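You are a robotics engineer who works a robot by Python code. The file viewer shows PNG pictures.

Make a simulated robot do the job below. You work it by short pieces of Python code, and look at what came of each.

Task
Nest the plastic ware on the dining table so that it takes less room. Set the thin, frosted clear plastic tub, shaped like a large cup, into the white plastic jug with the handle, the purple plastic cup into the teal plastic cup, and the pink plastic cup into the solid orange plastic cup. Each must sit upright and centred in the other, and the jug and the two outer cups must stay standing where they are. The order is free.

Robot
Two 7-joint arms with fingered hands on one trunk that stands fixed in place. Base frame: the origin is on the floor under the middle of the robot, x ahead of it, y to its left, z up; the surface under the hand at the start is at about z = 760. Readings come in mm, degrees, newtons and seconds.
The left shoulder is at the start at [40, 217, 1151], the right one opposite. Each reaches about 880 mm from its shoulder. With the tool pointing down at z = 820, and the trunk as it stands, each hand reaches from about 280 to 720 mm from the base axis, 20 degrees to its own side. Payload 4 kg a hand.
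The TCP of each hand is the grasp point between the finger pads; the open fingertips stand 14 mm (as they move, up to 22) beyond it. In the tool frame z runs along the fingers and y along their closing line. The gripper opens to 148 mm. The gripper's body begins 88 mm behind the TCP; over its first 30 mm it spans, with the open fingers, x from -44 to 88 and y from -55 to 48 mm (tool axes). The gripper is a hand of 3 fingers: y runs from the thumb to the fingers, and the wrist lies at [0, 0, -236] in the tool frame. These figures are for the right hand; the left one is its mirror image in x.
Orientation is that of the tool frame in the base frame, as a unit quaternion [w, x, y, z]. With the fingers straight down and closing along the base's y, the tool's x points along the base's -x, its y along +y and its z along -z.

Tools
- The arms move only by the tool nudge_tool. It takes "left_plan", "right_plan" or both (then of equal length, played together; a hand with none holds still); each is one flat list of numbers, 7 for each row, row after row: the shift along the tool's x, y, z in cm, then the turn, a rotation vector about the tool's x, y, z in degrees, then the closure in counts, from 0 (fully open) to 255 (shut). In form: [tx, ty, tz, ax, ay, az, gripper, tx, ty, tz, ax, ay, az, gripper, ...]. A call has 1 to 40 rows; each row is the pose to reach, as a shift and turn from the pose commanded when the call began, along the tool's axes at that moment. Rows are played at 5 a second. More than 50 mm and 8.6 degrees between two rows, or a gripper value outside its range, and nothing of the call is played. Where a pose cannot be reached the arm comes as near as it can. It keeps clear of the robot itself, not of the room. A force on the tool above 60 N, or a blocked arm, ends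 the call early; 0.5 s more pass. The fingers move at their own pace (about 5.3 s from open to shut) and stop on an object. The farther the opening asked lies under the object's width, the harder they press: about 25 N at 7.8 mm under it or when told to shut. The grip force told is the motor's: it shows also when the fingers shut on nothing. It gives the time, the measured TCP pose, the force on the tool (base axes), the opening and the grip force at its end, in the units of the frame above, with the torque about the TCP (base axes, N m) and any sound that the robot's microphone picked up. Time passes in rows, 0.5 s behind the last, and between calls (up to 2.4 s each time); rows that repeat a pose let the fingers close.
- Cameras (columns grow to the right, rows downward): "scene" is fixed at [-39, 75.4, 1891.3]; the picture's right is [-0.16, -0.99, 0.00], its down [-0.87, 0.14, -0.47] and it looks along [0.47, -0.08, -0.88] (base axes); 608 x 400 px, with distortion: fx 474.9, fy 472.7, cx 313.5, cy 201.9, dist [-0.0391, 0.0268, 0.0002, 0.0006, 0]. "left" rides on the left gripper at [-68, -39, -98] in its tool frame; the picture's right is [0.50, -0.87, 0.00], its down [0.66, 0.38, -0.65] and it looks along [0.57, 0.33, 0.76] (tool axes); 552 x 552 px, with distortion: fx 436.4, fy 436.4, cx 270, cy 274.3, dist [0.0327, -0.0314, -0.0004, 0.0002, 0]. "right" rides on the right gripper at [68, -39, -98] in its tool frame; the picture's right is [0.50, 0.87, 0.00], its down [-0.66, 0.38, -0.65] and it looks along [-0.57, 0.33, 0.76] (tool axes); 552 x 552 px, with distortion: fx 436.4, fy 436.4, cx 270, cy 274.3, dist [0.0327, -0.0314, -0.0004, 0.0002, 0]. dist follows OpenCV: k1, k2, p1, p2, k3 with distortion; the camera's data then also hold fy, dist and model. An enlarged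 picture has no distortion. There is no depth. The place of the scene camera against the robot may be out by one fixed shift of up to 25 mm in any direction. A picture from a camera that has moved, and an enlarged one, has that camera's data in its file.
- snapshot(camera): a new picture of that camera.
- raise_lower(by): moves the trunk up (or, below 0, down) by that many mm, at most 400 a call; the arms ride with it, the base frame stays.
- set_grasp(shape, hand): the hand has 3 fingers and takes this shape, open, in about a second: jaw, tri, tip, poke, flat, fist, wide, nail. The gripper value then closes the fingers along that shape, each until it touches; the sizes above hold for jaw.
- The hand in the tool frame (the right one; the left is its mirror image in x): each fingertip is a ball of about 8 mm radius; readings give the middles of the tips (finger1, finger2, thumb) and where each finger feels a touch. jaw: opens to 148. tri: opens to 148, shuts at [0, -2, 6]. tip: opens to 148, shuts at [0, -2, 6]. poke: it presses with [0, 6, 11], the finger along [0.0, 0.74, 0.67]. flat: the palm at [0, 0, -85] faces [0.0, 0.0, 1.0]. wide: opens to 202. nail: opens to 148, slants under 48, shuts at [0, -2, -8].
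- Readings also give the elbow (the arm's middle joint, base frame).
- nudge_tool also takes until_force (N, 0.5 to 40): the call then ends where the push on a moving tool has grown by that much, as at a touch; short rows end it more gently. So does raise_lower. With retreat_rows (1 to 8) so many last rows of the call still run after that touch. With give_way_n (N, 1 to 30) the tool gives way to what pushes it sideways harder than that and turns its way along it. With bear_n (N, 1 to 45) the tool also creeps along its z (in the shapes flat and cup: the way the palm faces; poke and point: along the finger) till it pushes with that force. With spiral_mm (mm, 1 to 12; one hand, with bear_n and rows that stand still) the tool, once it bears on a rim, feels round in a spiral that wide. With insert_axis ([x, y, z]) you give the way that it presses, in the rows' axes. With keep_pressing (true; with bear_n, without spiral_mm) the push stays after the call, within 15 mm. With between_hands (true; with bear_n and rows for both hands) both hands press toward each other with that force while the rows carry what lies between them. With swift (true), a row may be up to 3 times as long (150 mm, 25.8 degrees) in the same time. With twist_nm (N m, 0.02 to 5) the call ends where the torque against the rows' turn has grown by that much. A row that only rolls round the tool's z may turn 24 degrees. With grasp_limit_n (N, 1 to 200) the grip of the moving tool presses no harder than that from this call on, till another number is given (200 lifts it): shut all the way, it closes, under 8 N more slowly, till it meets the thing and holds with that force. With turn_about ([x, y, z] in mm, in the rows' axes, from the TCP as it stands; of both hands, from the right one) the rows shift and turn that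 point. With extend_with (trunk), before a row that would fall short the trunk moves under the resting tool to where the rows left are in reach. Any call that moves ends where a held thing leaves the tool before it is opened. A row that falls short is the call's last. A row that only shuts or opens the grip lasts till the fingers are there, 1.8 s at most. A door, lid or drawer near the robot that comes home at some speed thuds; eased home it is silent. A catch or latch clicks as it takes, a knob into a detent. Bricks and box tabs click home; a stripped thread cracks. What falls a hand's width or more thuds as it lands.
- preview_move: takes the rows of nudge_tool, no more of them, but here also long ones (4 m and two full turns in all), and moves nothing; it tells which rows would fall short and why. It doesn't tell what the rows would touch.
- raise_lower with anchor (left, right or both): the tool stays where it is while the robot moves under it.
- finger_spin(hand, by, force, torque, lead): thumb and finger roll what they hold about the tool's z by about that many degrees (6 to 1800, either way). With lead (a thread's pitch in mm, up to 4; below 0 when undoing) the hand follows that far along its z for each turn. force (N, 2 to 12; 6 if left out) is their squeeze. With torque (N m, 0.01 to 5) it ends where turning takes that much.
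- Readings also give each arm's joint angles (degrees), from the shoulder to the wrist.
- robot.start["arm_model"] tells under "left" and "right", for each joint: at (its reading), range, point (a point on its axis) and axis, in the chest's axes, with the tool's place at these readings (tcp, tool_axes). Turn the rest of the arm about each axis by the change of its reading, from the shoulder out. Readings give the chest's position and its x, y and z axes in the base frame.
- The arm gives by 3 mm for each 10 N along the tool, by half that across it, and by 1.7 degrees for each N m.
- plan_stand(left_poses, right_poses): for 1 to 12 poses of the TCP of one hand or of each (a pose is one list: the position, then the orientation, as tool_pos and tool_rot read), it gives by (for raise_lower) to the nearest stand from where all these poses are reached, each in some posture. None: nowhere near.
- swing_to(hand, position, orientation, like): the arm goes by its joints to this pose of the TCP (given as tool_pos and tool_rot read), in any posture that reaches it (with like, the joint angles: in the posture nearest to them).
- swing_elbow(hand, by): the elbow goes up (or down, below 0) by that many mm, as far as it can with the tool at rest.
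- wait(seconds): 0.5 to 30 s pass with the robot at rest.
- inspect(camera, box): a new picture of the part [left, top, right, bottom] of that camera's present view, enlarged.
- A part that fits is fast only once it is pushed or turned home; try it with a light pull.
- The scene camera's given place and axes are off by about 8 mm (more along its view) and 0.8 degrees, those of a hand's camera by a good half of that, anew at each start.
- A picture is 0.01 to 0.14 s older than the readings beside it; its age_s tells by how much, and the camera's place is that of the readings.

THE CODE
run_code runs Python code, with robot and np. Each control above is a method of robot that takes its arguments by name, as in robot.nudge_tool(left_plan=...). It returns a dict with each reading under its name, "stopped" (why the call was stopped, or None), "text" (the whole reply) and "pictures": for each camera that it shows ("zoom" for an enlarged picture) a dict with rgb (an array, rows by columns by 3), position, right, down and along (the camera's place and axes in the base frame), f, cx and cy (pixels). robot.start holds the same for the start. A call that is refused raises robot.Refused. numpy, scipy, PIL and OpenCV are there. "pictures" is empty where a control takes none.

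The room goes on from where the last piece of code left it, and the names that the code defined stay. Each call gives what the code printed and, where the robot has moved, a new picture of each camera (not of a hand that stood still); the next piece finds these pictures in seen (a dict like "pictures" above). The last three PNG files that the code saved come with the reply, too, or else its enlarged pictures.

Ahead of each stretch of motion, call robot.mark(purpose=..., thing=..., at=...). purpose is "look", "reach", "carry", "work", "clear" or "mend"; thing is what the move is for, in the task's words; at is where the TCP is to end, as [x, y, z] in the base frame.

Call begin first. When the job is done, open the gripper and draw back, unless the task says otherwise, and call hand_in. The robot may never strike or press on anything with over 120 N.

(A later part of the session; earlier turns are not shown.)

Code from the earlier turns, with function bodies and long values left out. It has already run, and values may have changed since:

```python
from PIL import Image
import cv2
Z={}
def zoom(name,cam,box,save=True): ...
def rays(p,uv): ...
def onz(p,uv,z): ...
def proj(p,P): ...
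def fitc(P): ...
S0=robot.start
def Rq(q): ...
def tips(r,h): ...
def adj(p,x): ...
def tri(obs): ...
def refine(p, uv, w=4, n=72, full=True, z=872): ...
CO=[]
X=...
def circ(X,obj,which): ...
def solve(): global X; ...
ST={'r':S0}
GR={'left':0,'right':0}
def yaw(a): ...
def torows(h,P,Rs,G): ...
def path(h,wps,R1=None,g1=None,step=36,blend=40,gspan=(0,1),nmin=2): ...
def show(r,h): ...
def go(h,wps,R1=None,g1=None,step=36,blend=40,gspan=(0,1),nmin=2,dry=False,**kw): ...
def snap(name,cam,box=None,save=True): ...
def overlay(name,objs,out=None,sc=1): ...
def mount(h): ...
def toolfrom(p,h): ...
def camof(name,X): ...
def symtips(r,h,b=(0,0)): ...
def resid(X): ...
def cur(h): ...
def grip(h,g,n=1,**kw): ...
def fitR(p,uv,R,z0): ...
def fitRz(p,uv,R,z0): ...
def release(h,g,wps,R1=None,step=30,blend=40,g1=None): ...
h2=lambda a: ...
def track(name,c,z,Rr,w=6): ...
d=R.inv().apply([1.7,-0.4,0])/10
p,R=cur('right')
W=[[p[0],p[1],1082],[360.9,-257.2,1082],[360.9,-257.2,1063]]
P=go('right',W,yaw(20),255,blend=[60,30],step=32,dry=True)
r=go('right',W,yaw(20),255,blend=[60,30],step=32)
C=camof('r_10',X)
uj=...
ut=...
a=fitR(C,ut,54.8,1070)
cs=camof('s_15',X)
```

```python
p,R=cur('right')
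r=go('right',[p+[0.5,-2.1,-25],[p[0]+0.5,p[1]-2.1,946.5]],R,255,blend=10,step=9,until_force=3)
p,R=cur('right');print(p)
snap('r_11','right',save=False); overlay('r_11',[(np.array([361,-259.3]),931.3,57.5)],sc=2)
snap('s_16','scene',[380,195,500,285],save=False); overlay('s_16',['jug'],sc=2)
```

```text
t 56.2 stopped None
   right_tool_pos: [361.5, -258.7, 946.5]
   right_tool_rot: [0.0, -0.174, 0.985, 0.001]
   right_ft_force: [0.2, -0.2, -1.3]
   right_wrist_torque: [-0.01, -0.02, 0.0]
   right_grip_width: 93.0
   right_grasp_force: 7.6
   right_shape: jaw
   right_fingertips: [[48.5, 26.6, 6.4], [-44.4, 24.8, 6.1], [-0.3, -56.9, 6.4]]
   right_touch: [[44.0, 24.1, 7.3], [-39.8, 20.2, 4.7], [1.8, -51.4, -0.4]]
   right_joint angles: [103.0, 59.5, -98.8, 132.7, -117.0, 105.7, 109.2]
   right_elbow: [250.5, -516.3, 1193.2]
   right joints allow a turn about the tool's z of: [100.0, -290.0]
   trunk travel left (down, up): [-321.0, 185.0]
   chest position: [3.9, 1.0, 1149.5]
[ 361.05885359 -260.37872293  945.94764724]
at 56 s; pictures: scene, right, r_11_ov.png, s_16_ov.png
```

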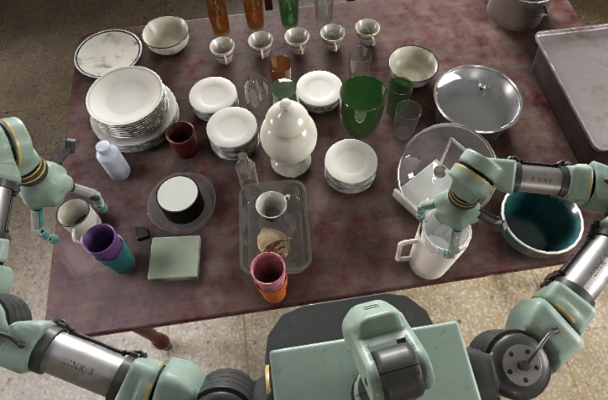

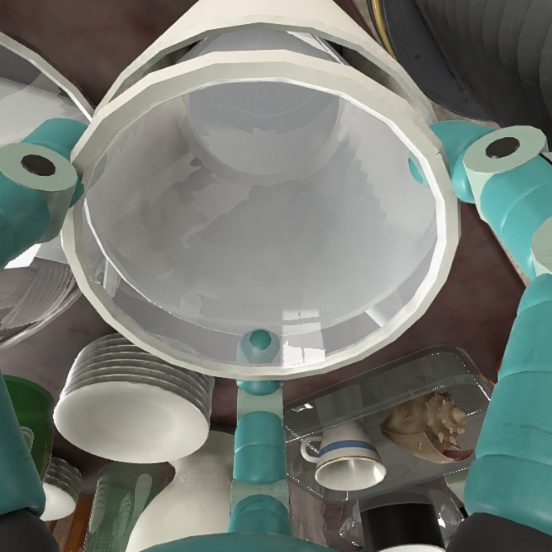

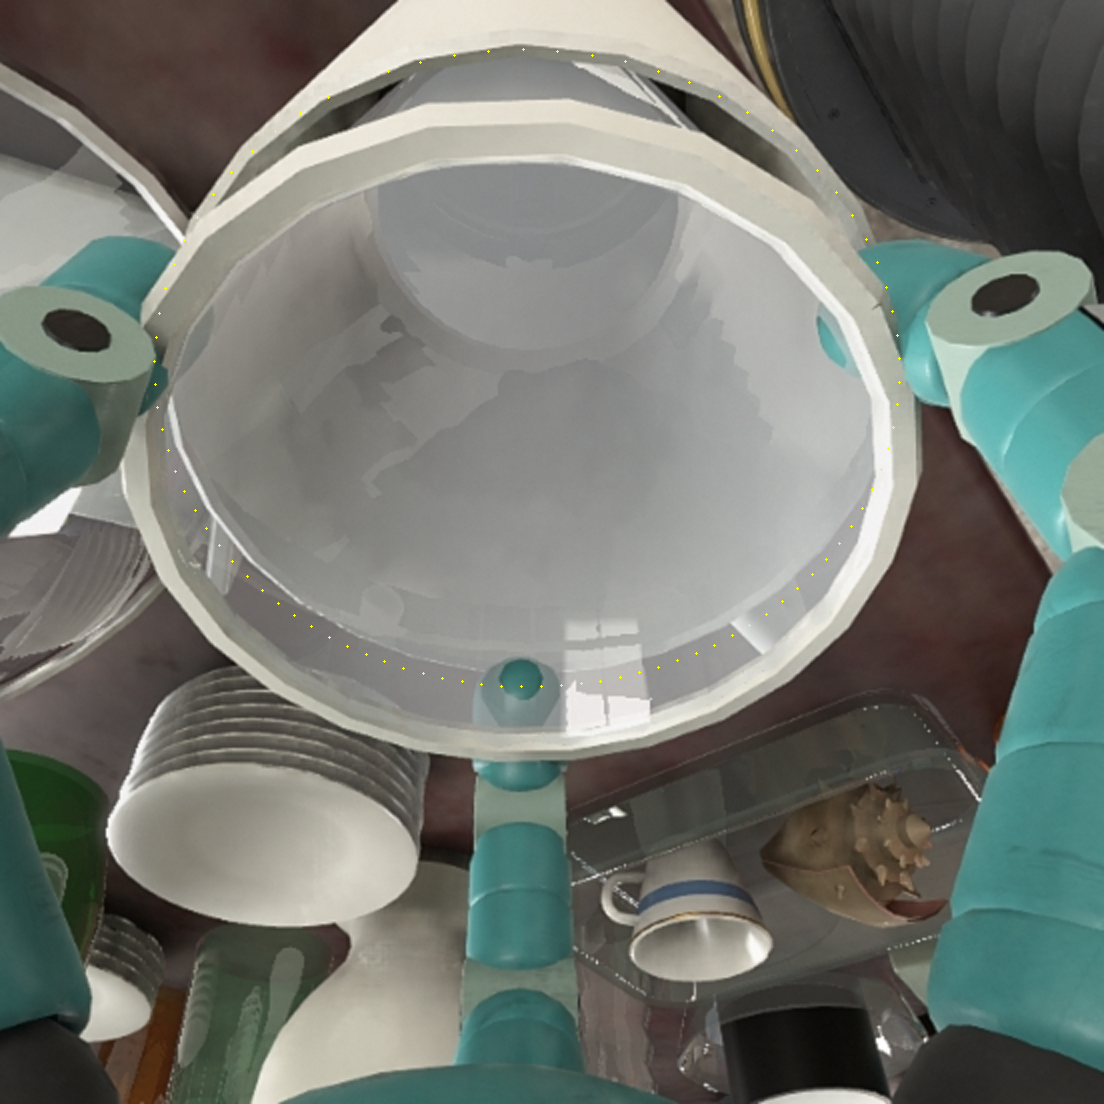

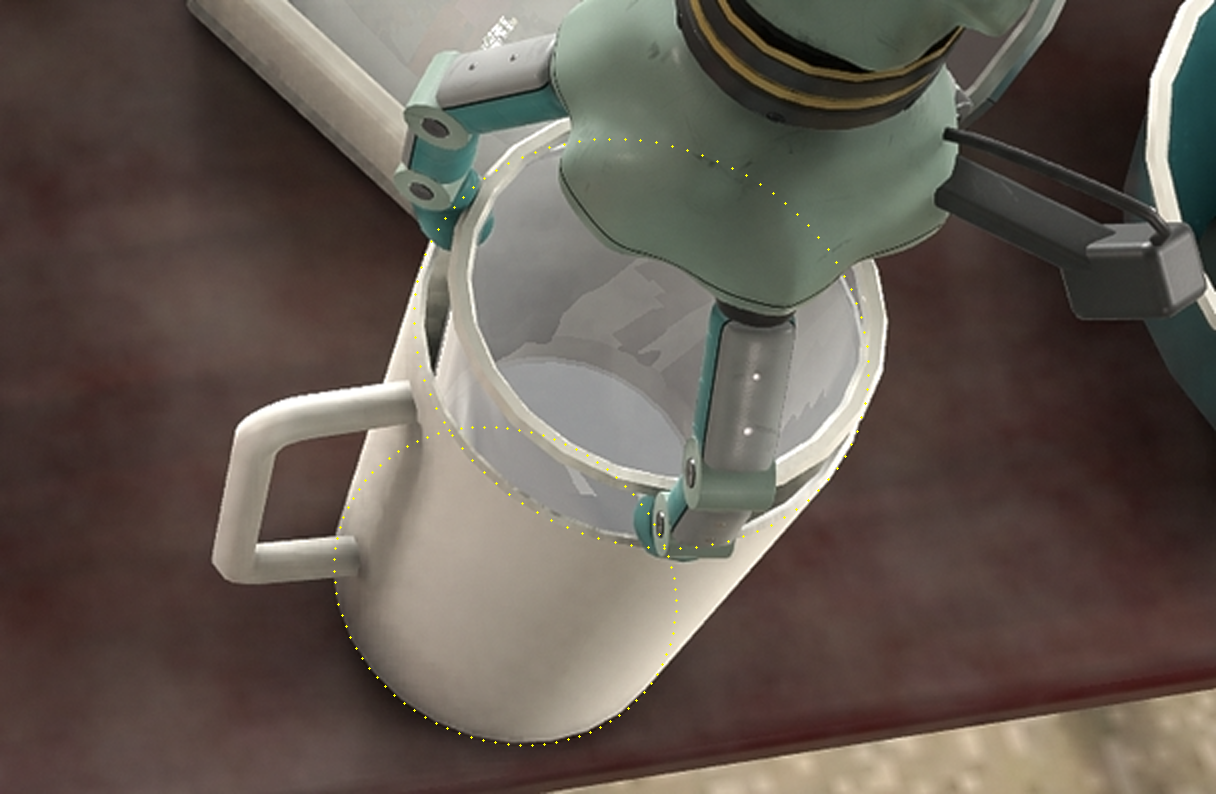

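```python
C=camof('r_11',X)
uj2=h2([(188,218),(235,150),(305,92),(400,50),(520,30),(640,48),(745,92),(820,155),(866,225),(168,425),(210,525),(280,597),(350,640),(450,668),(620,662),(720,628),(800,572),(850,510)])
print('jug rim',fitR(C,uj2,57.6,930))
print('tub rim',fitR(C,ut+[-1,0.5],54.8,952))
CO.append(('r_10','jug','rim',uj,0.6));CO.append(('r_11','jug','rim',uj2,0.6)); solve()
```

```text
jug rim (array([ 360.29, -260.6 ,  929.48]), np.float64(0.44))
tub rim (array([ 361.23, -260.45,  952.04]), np.float64(0.56))
cs [ 1.72 15.81 10.52  0.4  -0.33  0.73] +- [2.3 2.  1.7 0.1 0.1 0.1]
cl [-1.3   1.61 -2.27  0.31 -0.2  -0.08] +- [0.6 0.4 1.  0.1 0.1 0.1]
cr [ 2.77  0.89 -3.79 -0.1  -0.19 -0.38] +- [0.6 0.4 1.  0.1 0.1 0.1]
zt [759.3] +- [1.2]
cup [110.15  37.6   28.01] +- [0.8 0.1 0.3]
teal [471.57 515.6 ] +- [0.7 0.7]
purple [349.88 270.48] +- [0.5 0.5]
orange [340.18 140.78] +- [0.4 0.4]
pink [340.52  -8.52] +- [0.5 0.3]
tub [ 488.39 -117.47  123.76   55.05   41.12] +- [0.5 0.4 0.9 0.2 0.5]
jug [ 361.33 -259.39  168.26   58.33   50.77] +- [0.5 0.5 0.9 0.2 0.5]
plates [ 656.5  -110.35   60.95   72.35   -0.  ] +- [2.2 0.8 3.5 0.5 1. ]
knob [ 721.42   50.35 1006.86] +- [5.1 1.6 6. ]
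purple2 [408.94 286.86] +- [0.5 0.4]
tb [-0.34 -0.04] +- [0.4 0.9]
cost 92.05377043398751 459
at 56 s; pictures: none, as the robot has not moved
```

```python
robot.mark(purpose='clear',thing='thin, frosted clear plastic tub',at=[361,-260,1080])
r=robot.nudge_tool(right_plan=[0,0,0.15,0,0,0,255, 0,0,0.15,0,0,0,35]); ST['r']=r; GR['right']=35; show(r,'right')
snap('r_12','right',save=False); overlay('r_12',['jug'],sc=2)
snap('s_17','scene',[380,195,500,285],save=False); overlay('s_17',['jug'],sc=2)
```

```text
t 57.8 stopped None
   right_tool_pos: [360.2, -260.2, 944.7]
   right_tool_rot: [-0.001, -0.174, 0.985, 0.001]
   right_ft_force: [0.4, -0.4, 0.2]
   right_wrist_torque: [0.0, -0.01, 0.0]
   right_grip_width: 128.0
   right_grasp_force: 0.0
   right_shape: jaw
   right_fingertips: [[61.3, 36.1, 5.7], [-61.6, 35.5, 6.3], [-0.1, -72.0, 5.7]]
   right_joint angles: [102.7, 59.6, -98.8, 132.9, -117.2, 105.6, 109.3]
   right_elbow: [245.6, -513.5, 1193.4]
   right joints allow a turn about the tool's z of: [100.0, -290.0]
   trunk travel left (down, up): [-321.0, 185.0]
   chest position: [3.9, 1.0, 1149.5]
at 58 s; pictures: scene, right, r_12_ov.png, s_17_ov.png
```

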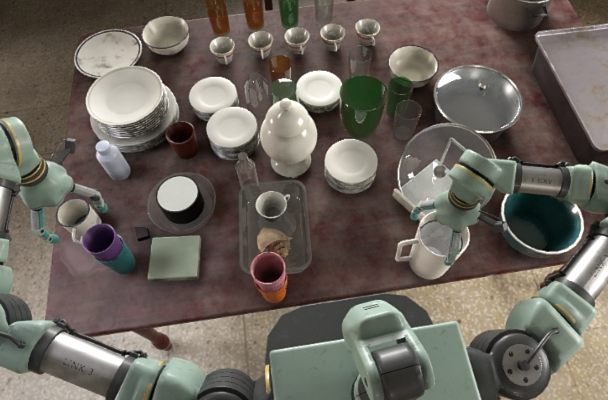

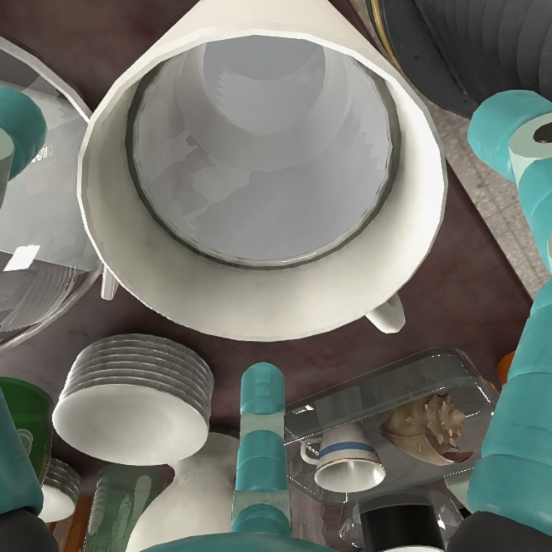

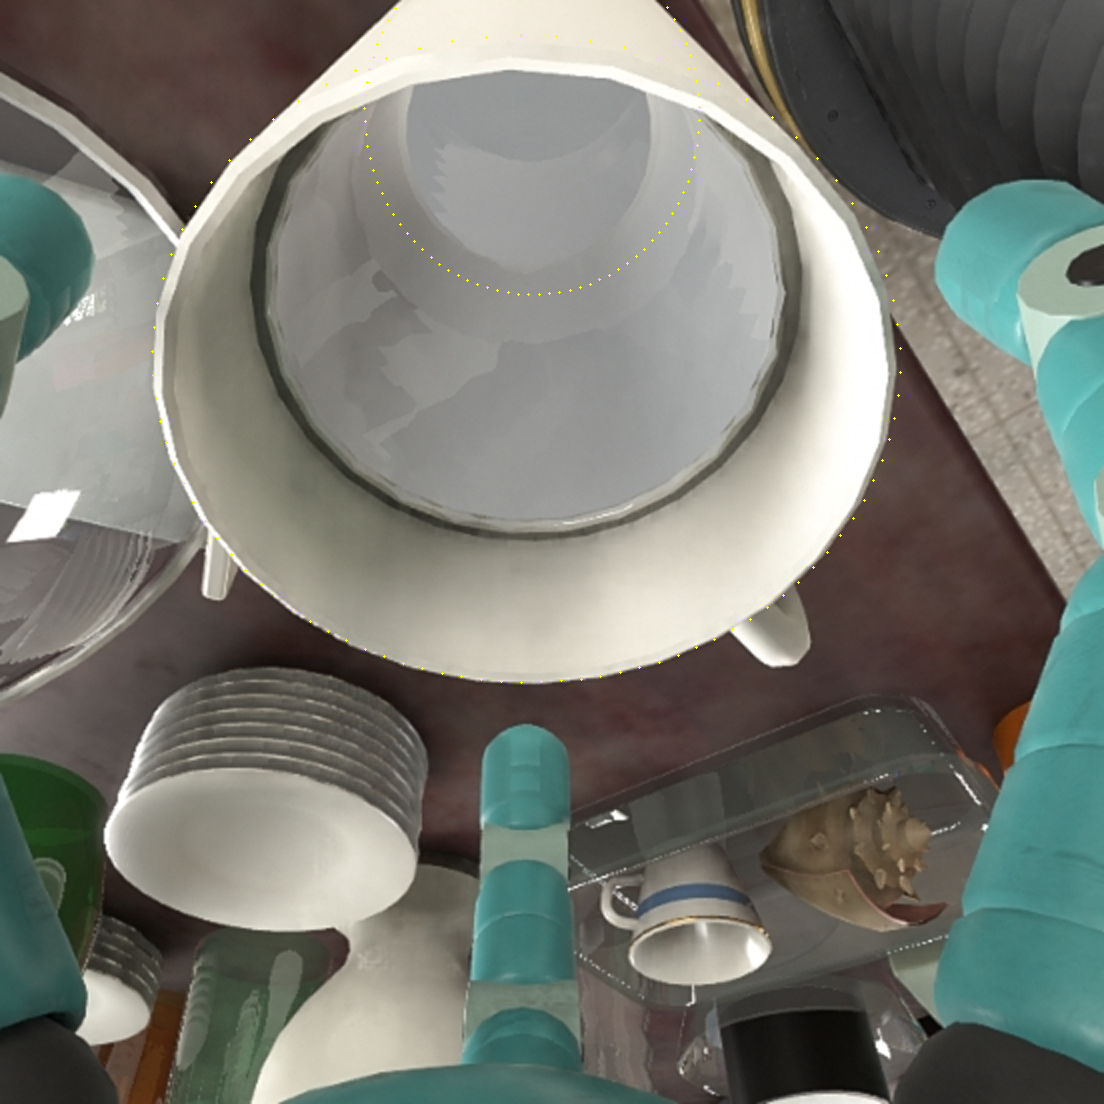

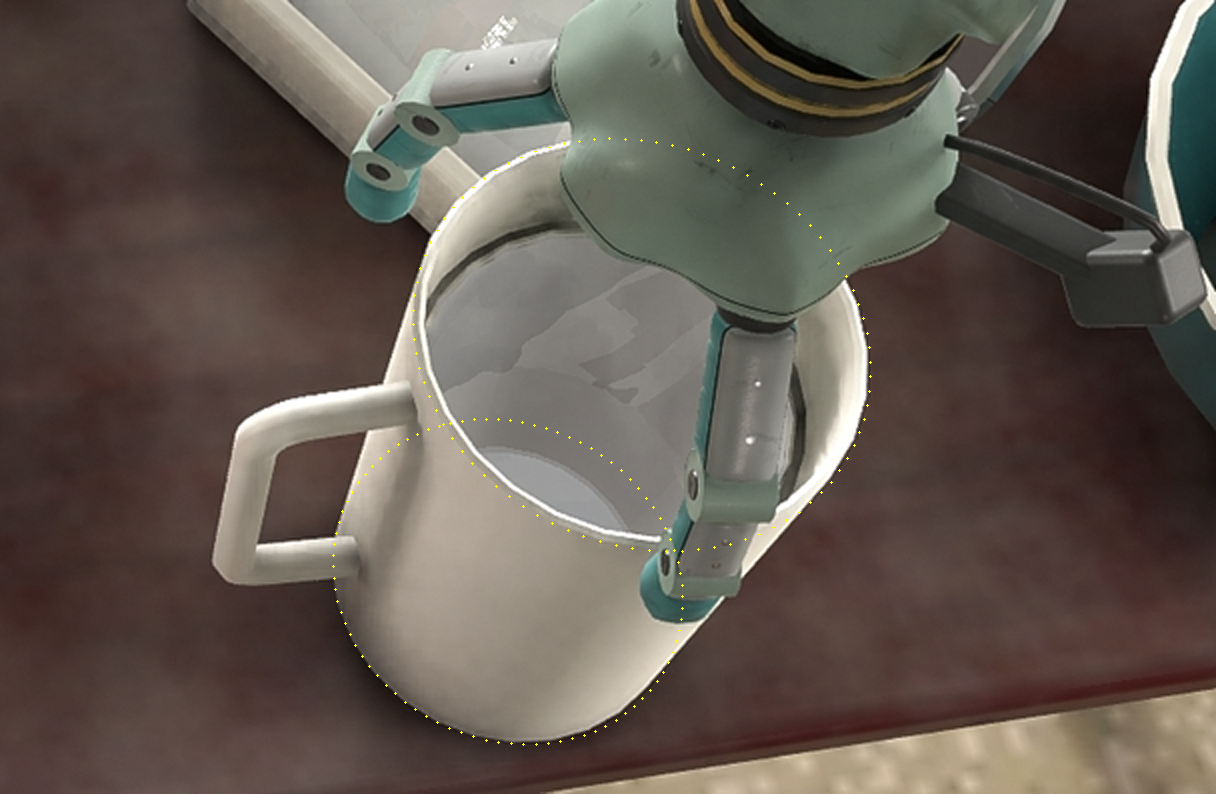

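```python
C=camof('r_12',X)
ui=h2([(345,115),(290,185),(268,255),(275,345),(305,415),(365,480),(440,520),(530,533),(620,518),(690,480),(750,410),(780,330),(783,260),(760,180),(725,130)])
for z in (885,890,895): print('tub lip',z,fitc(onz(C,ui,z)))
print('tub floor',fitc(onz(C,h2([(412,90),(406,130),(418,190),(455,240),(530,272),(600,243),(638,195),(651,135),(648,95)]),770)))
p,R=cur('right')
r=go('right',[[p[0],p[1],1085]],R,0,step=32)
snap('s_end','scene',save=False)
a=S0['pictures']['scene']['rgb']; b=Z['s_end']['rgb']
Image.fromarray(cv2.resize(np.vstack([a,b]),None,fx=1.7,fy=1.7,interpolation=cv2.INTER_CUBIC)).save('before_after.png')
snap('s_e1','scene',[65,212,160,280],save=False);snap('s_e2','scene',[222,243,317,311],save=False);snap('s_e3','scene',[378,203,493,285],save=False)
ims=[]
for k,o in(('s_e1',['teal',(X['teal'],922,37.5)]),('s_e2',['orange',(X['orange'],930,37.5)]),('s_e3',['jug'])):
    overlay(k,o,out='/tmp/x'); ims.append(np.array(Image.open('/tmp/x.png')))
Image.fromarray(np.vstack([cv2.resize(i,(570,400)) for i in ims])).save('pairs.png')
```

```text
tub lip 885 (array([ 363.40445061, -257.77806405,   51.25585717]), np.float64(0.33088957863611956))
tub lip 890 (array([ 361.70237181, -259.72048206,   49.66402612]), np.float64(0.3206132836993089))
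tub lip 895 (array([ 360.00029301, -261.66290007,   48.07219507]), np.float64(0.31033698876250077))
tub floor (array([ 362.48717491, -259.3690808 ,   36.60998384]), np.float64(0.5724569985152337))
t 59.5 stopped None
   right_tool_pos: [359.8, -260.0, 1088.1]
   right_tool_rot: [0.0, -0.174, 0.985, 0.001]
   right_ft_force: [-0.2, 0.0, 0.9]
   right_wrist_torque: [0.05, -0.01, -0.01]
   right_grip_width: 146.9
   right_grasp_force: 0.1
   right_shape: jaw
   right_fingertips: [[70.9, 40.8, 5.9], [-70.4, 41.5, 6.0], [-0.1, -81.6, 6.7]]
   right_joint angles: [120.7, 56.8, -92.3, 124.0, -106.0, 123.8, 96.0]
   right_elbow: [232.6, -506.8, 1265.3]
   right joints allow a turn about the tool's z of: [80.0, -270.0]
   trunk travel left (down, up): [-321.0, 185.0]
   chest position: [3.9, 1.1, 1149.4]
at 59 s; pictures: scene, right, before_after.png, x.png, pairs.png
```

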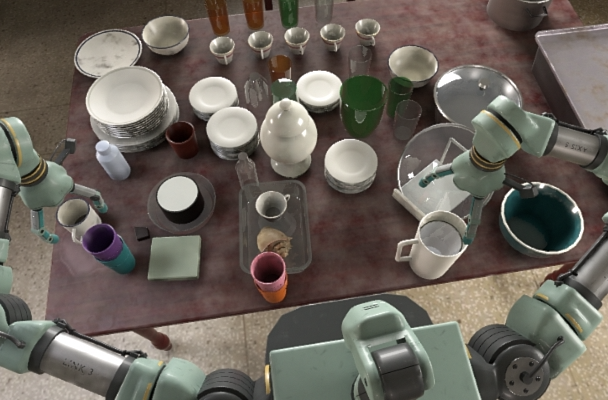

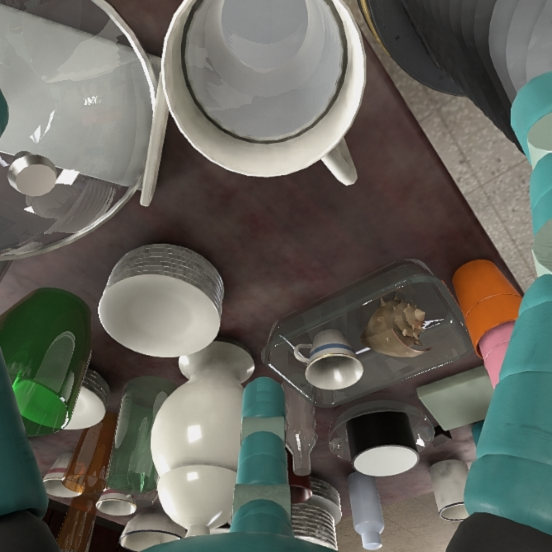

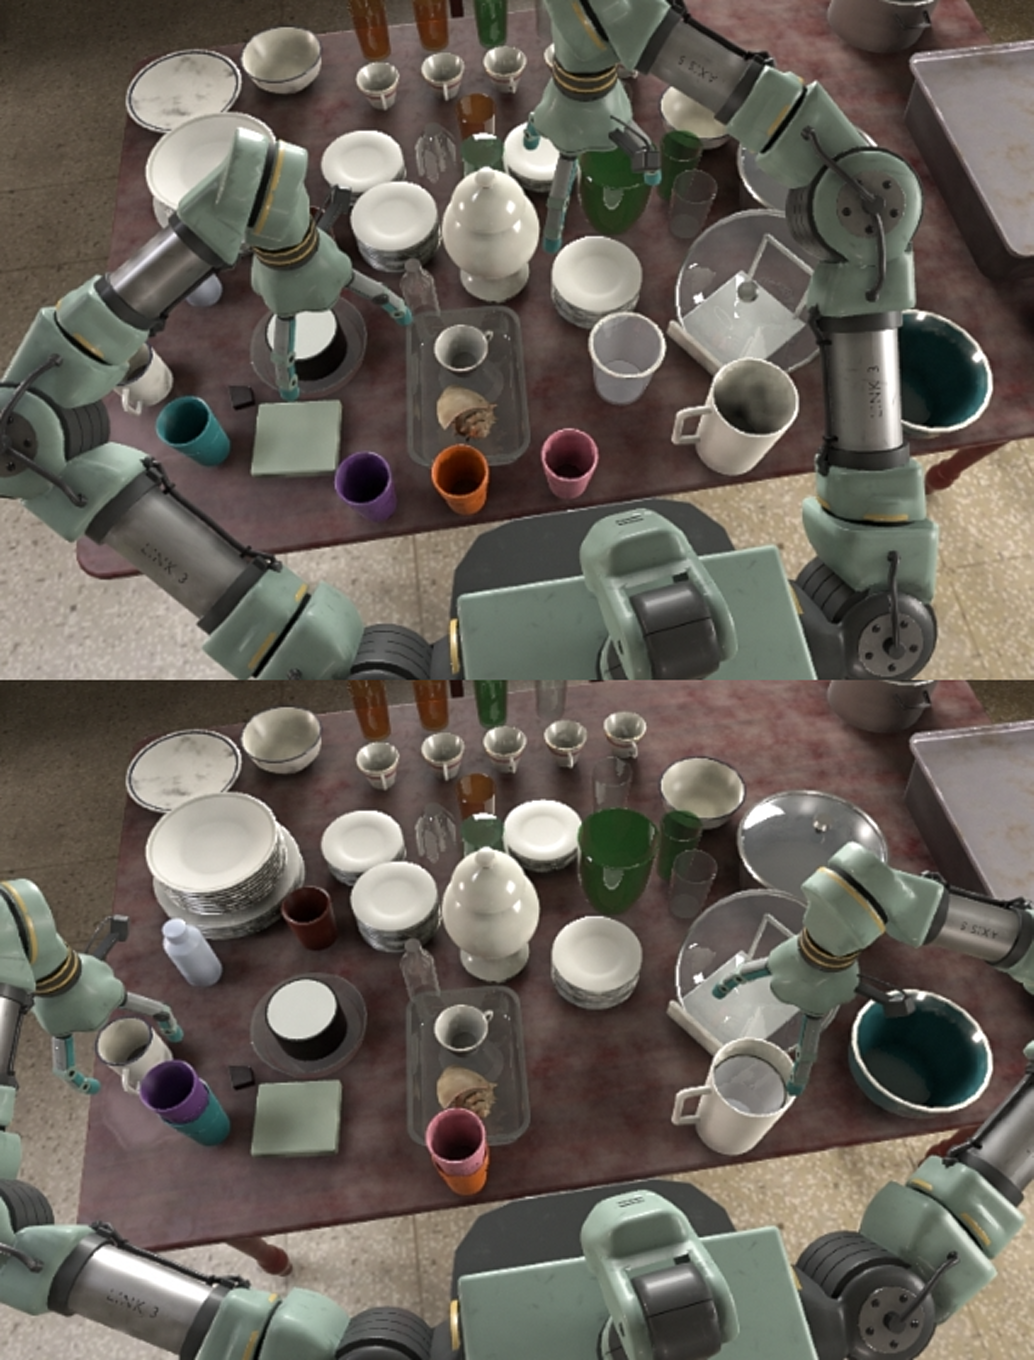

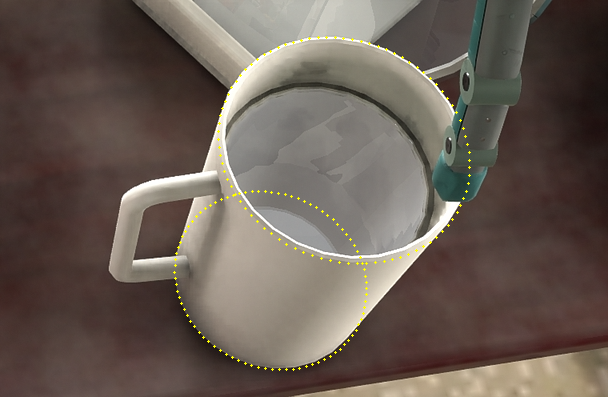

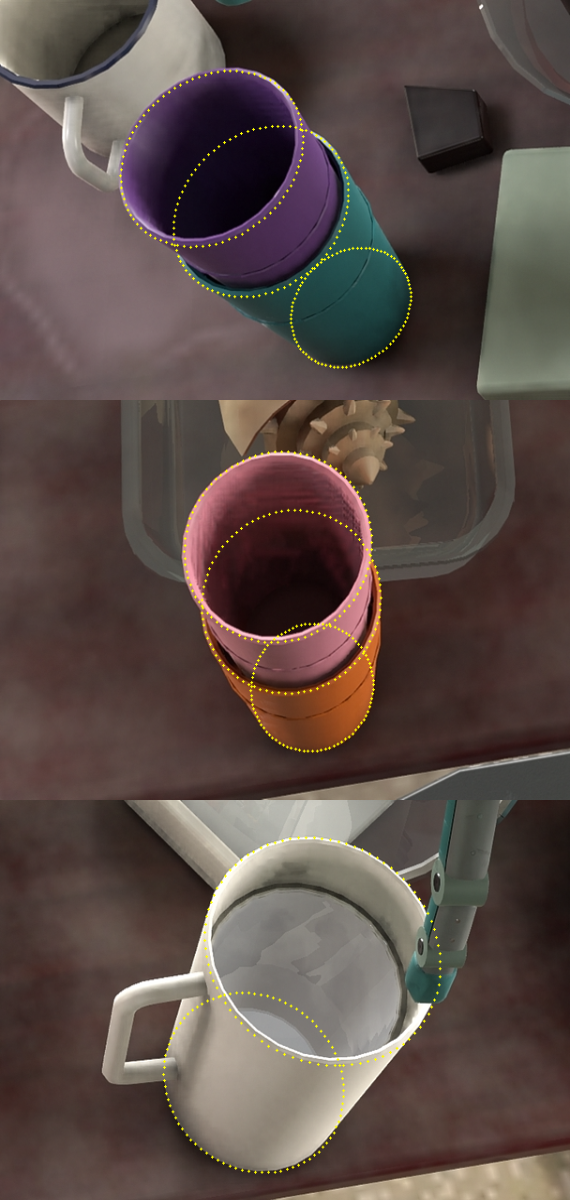

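Request:
hand_in()

```text
Handed in.
```

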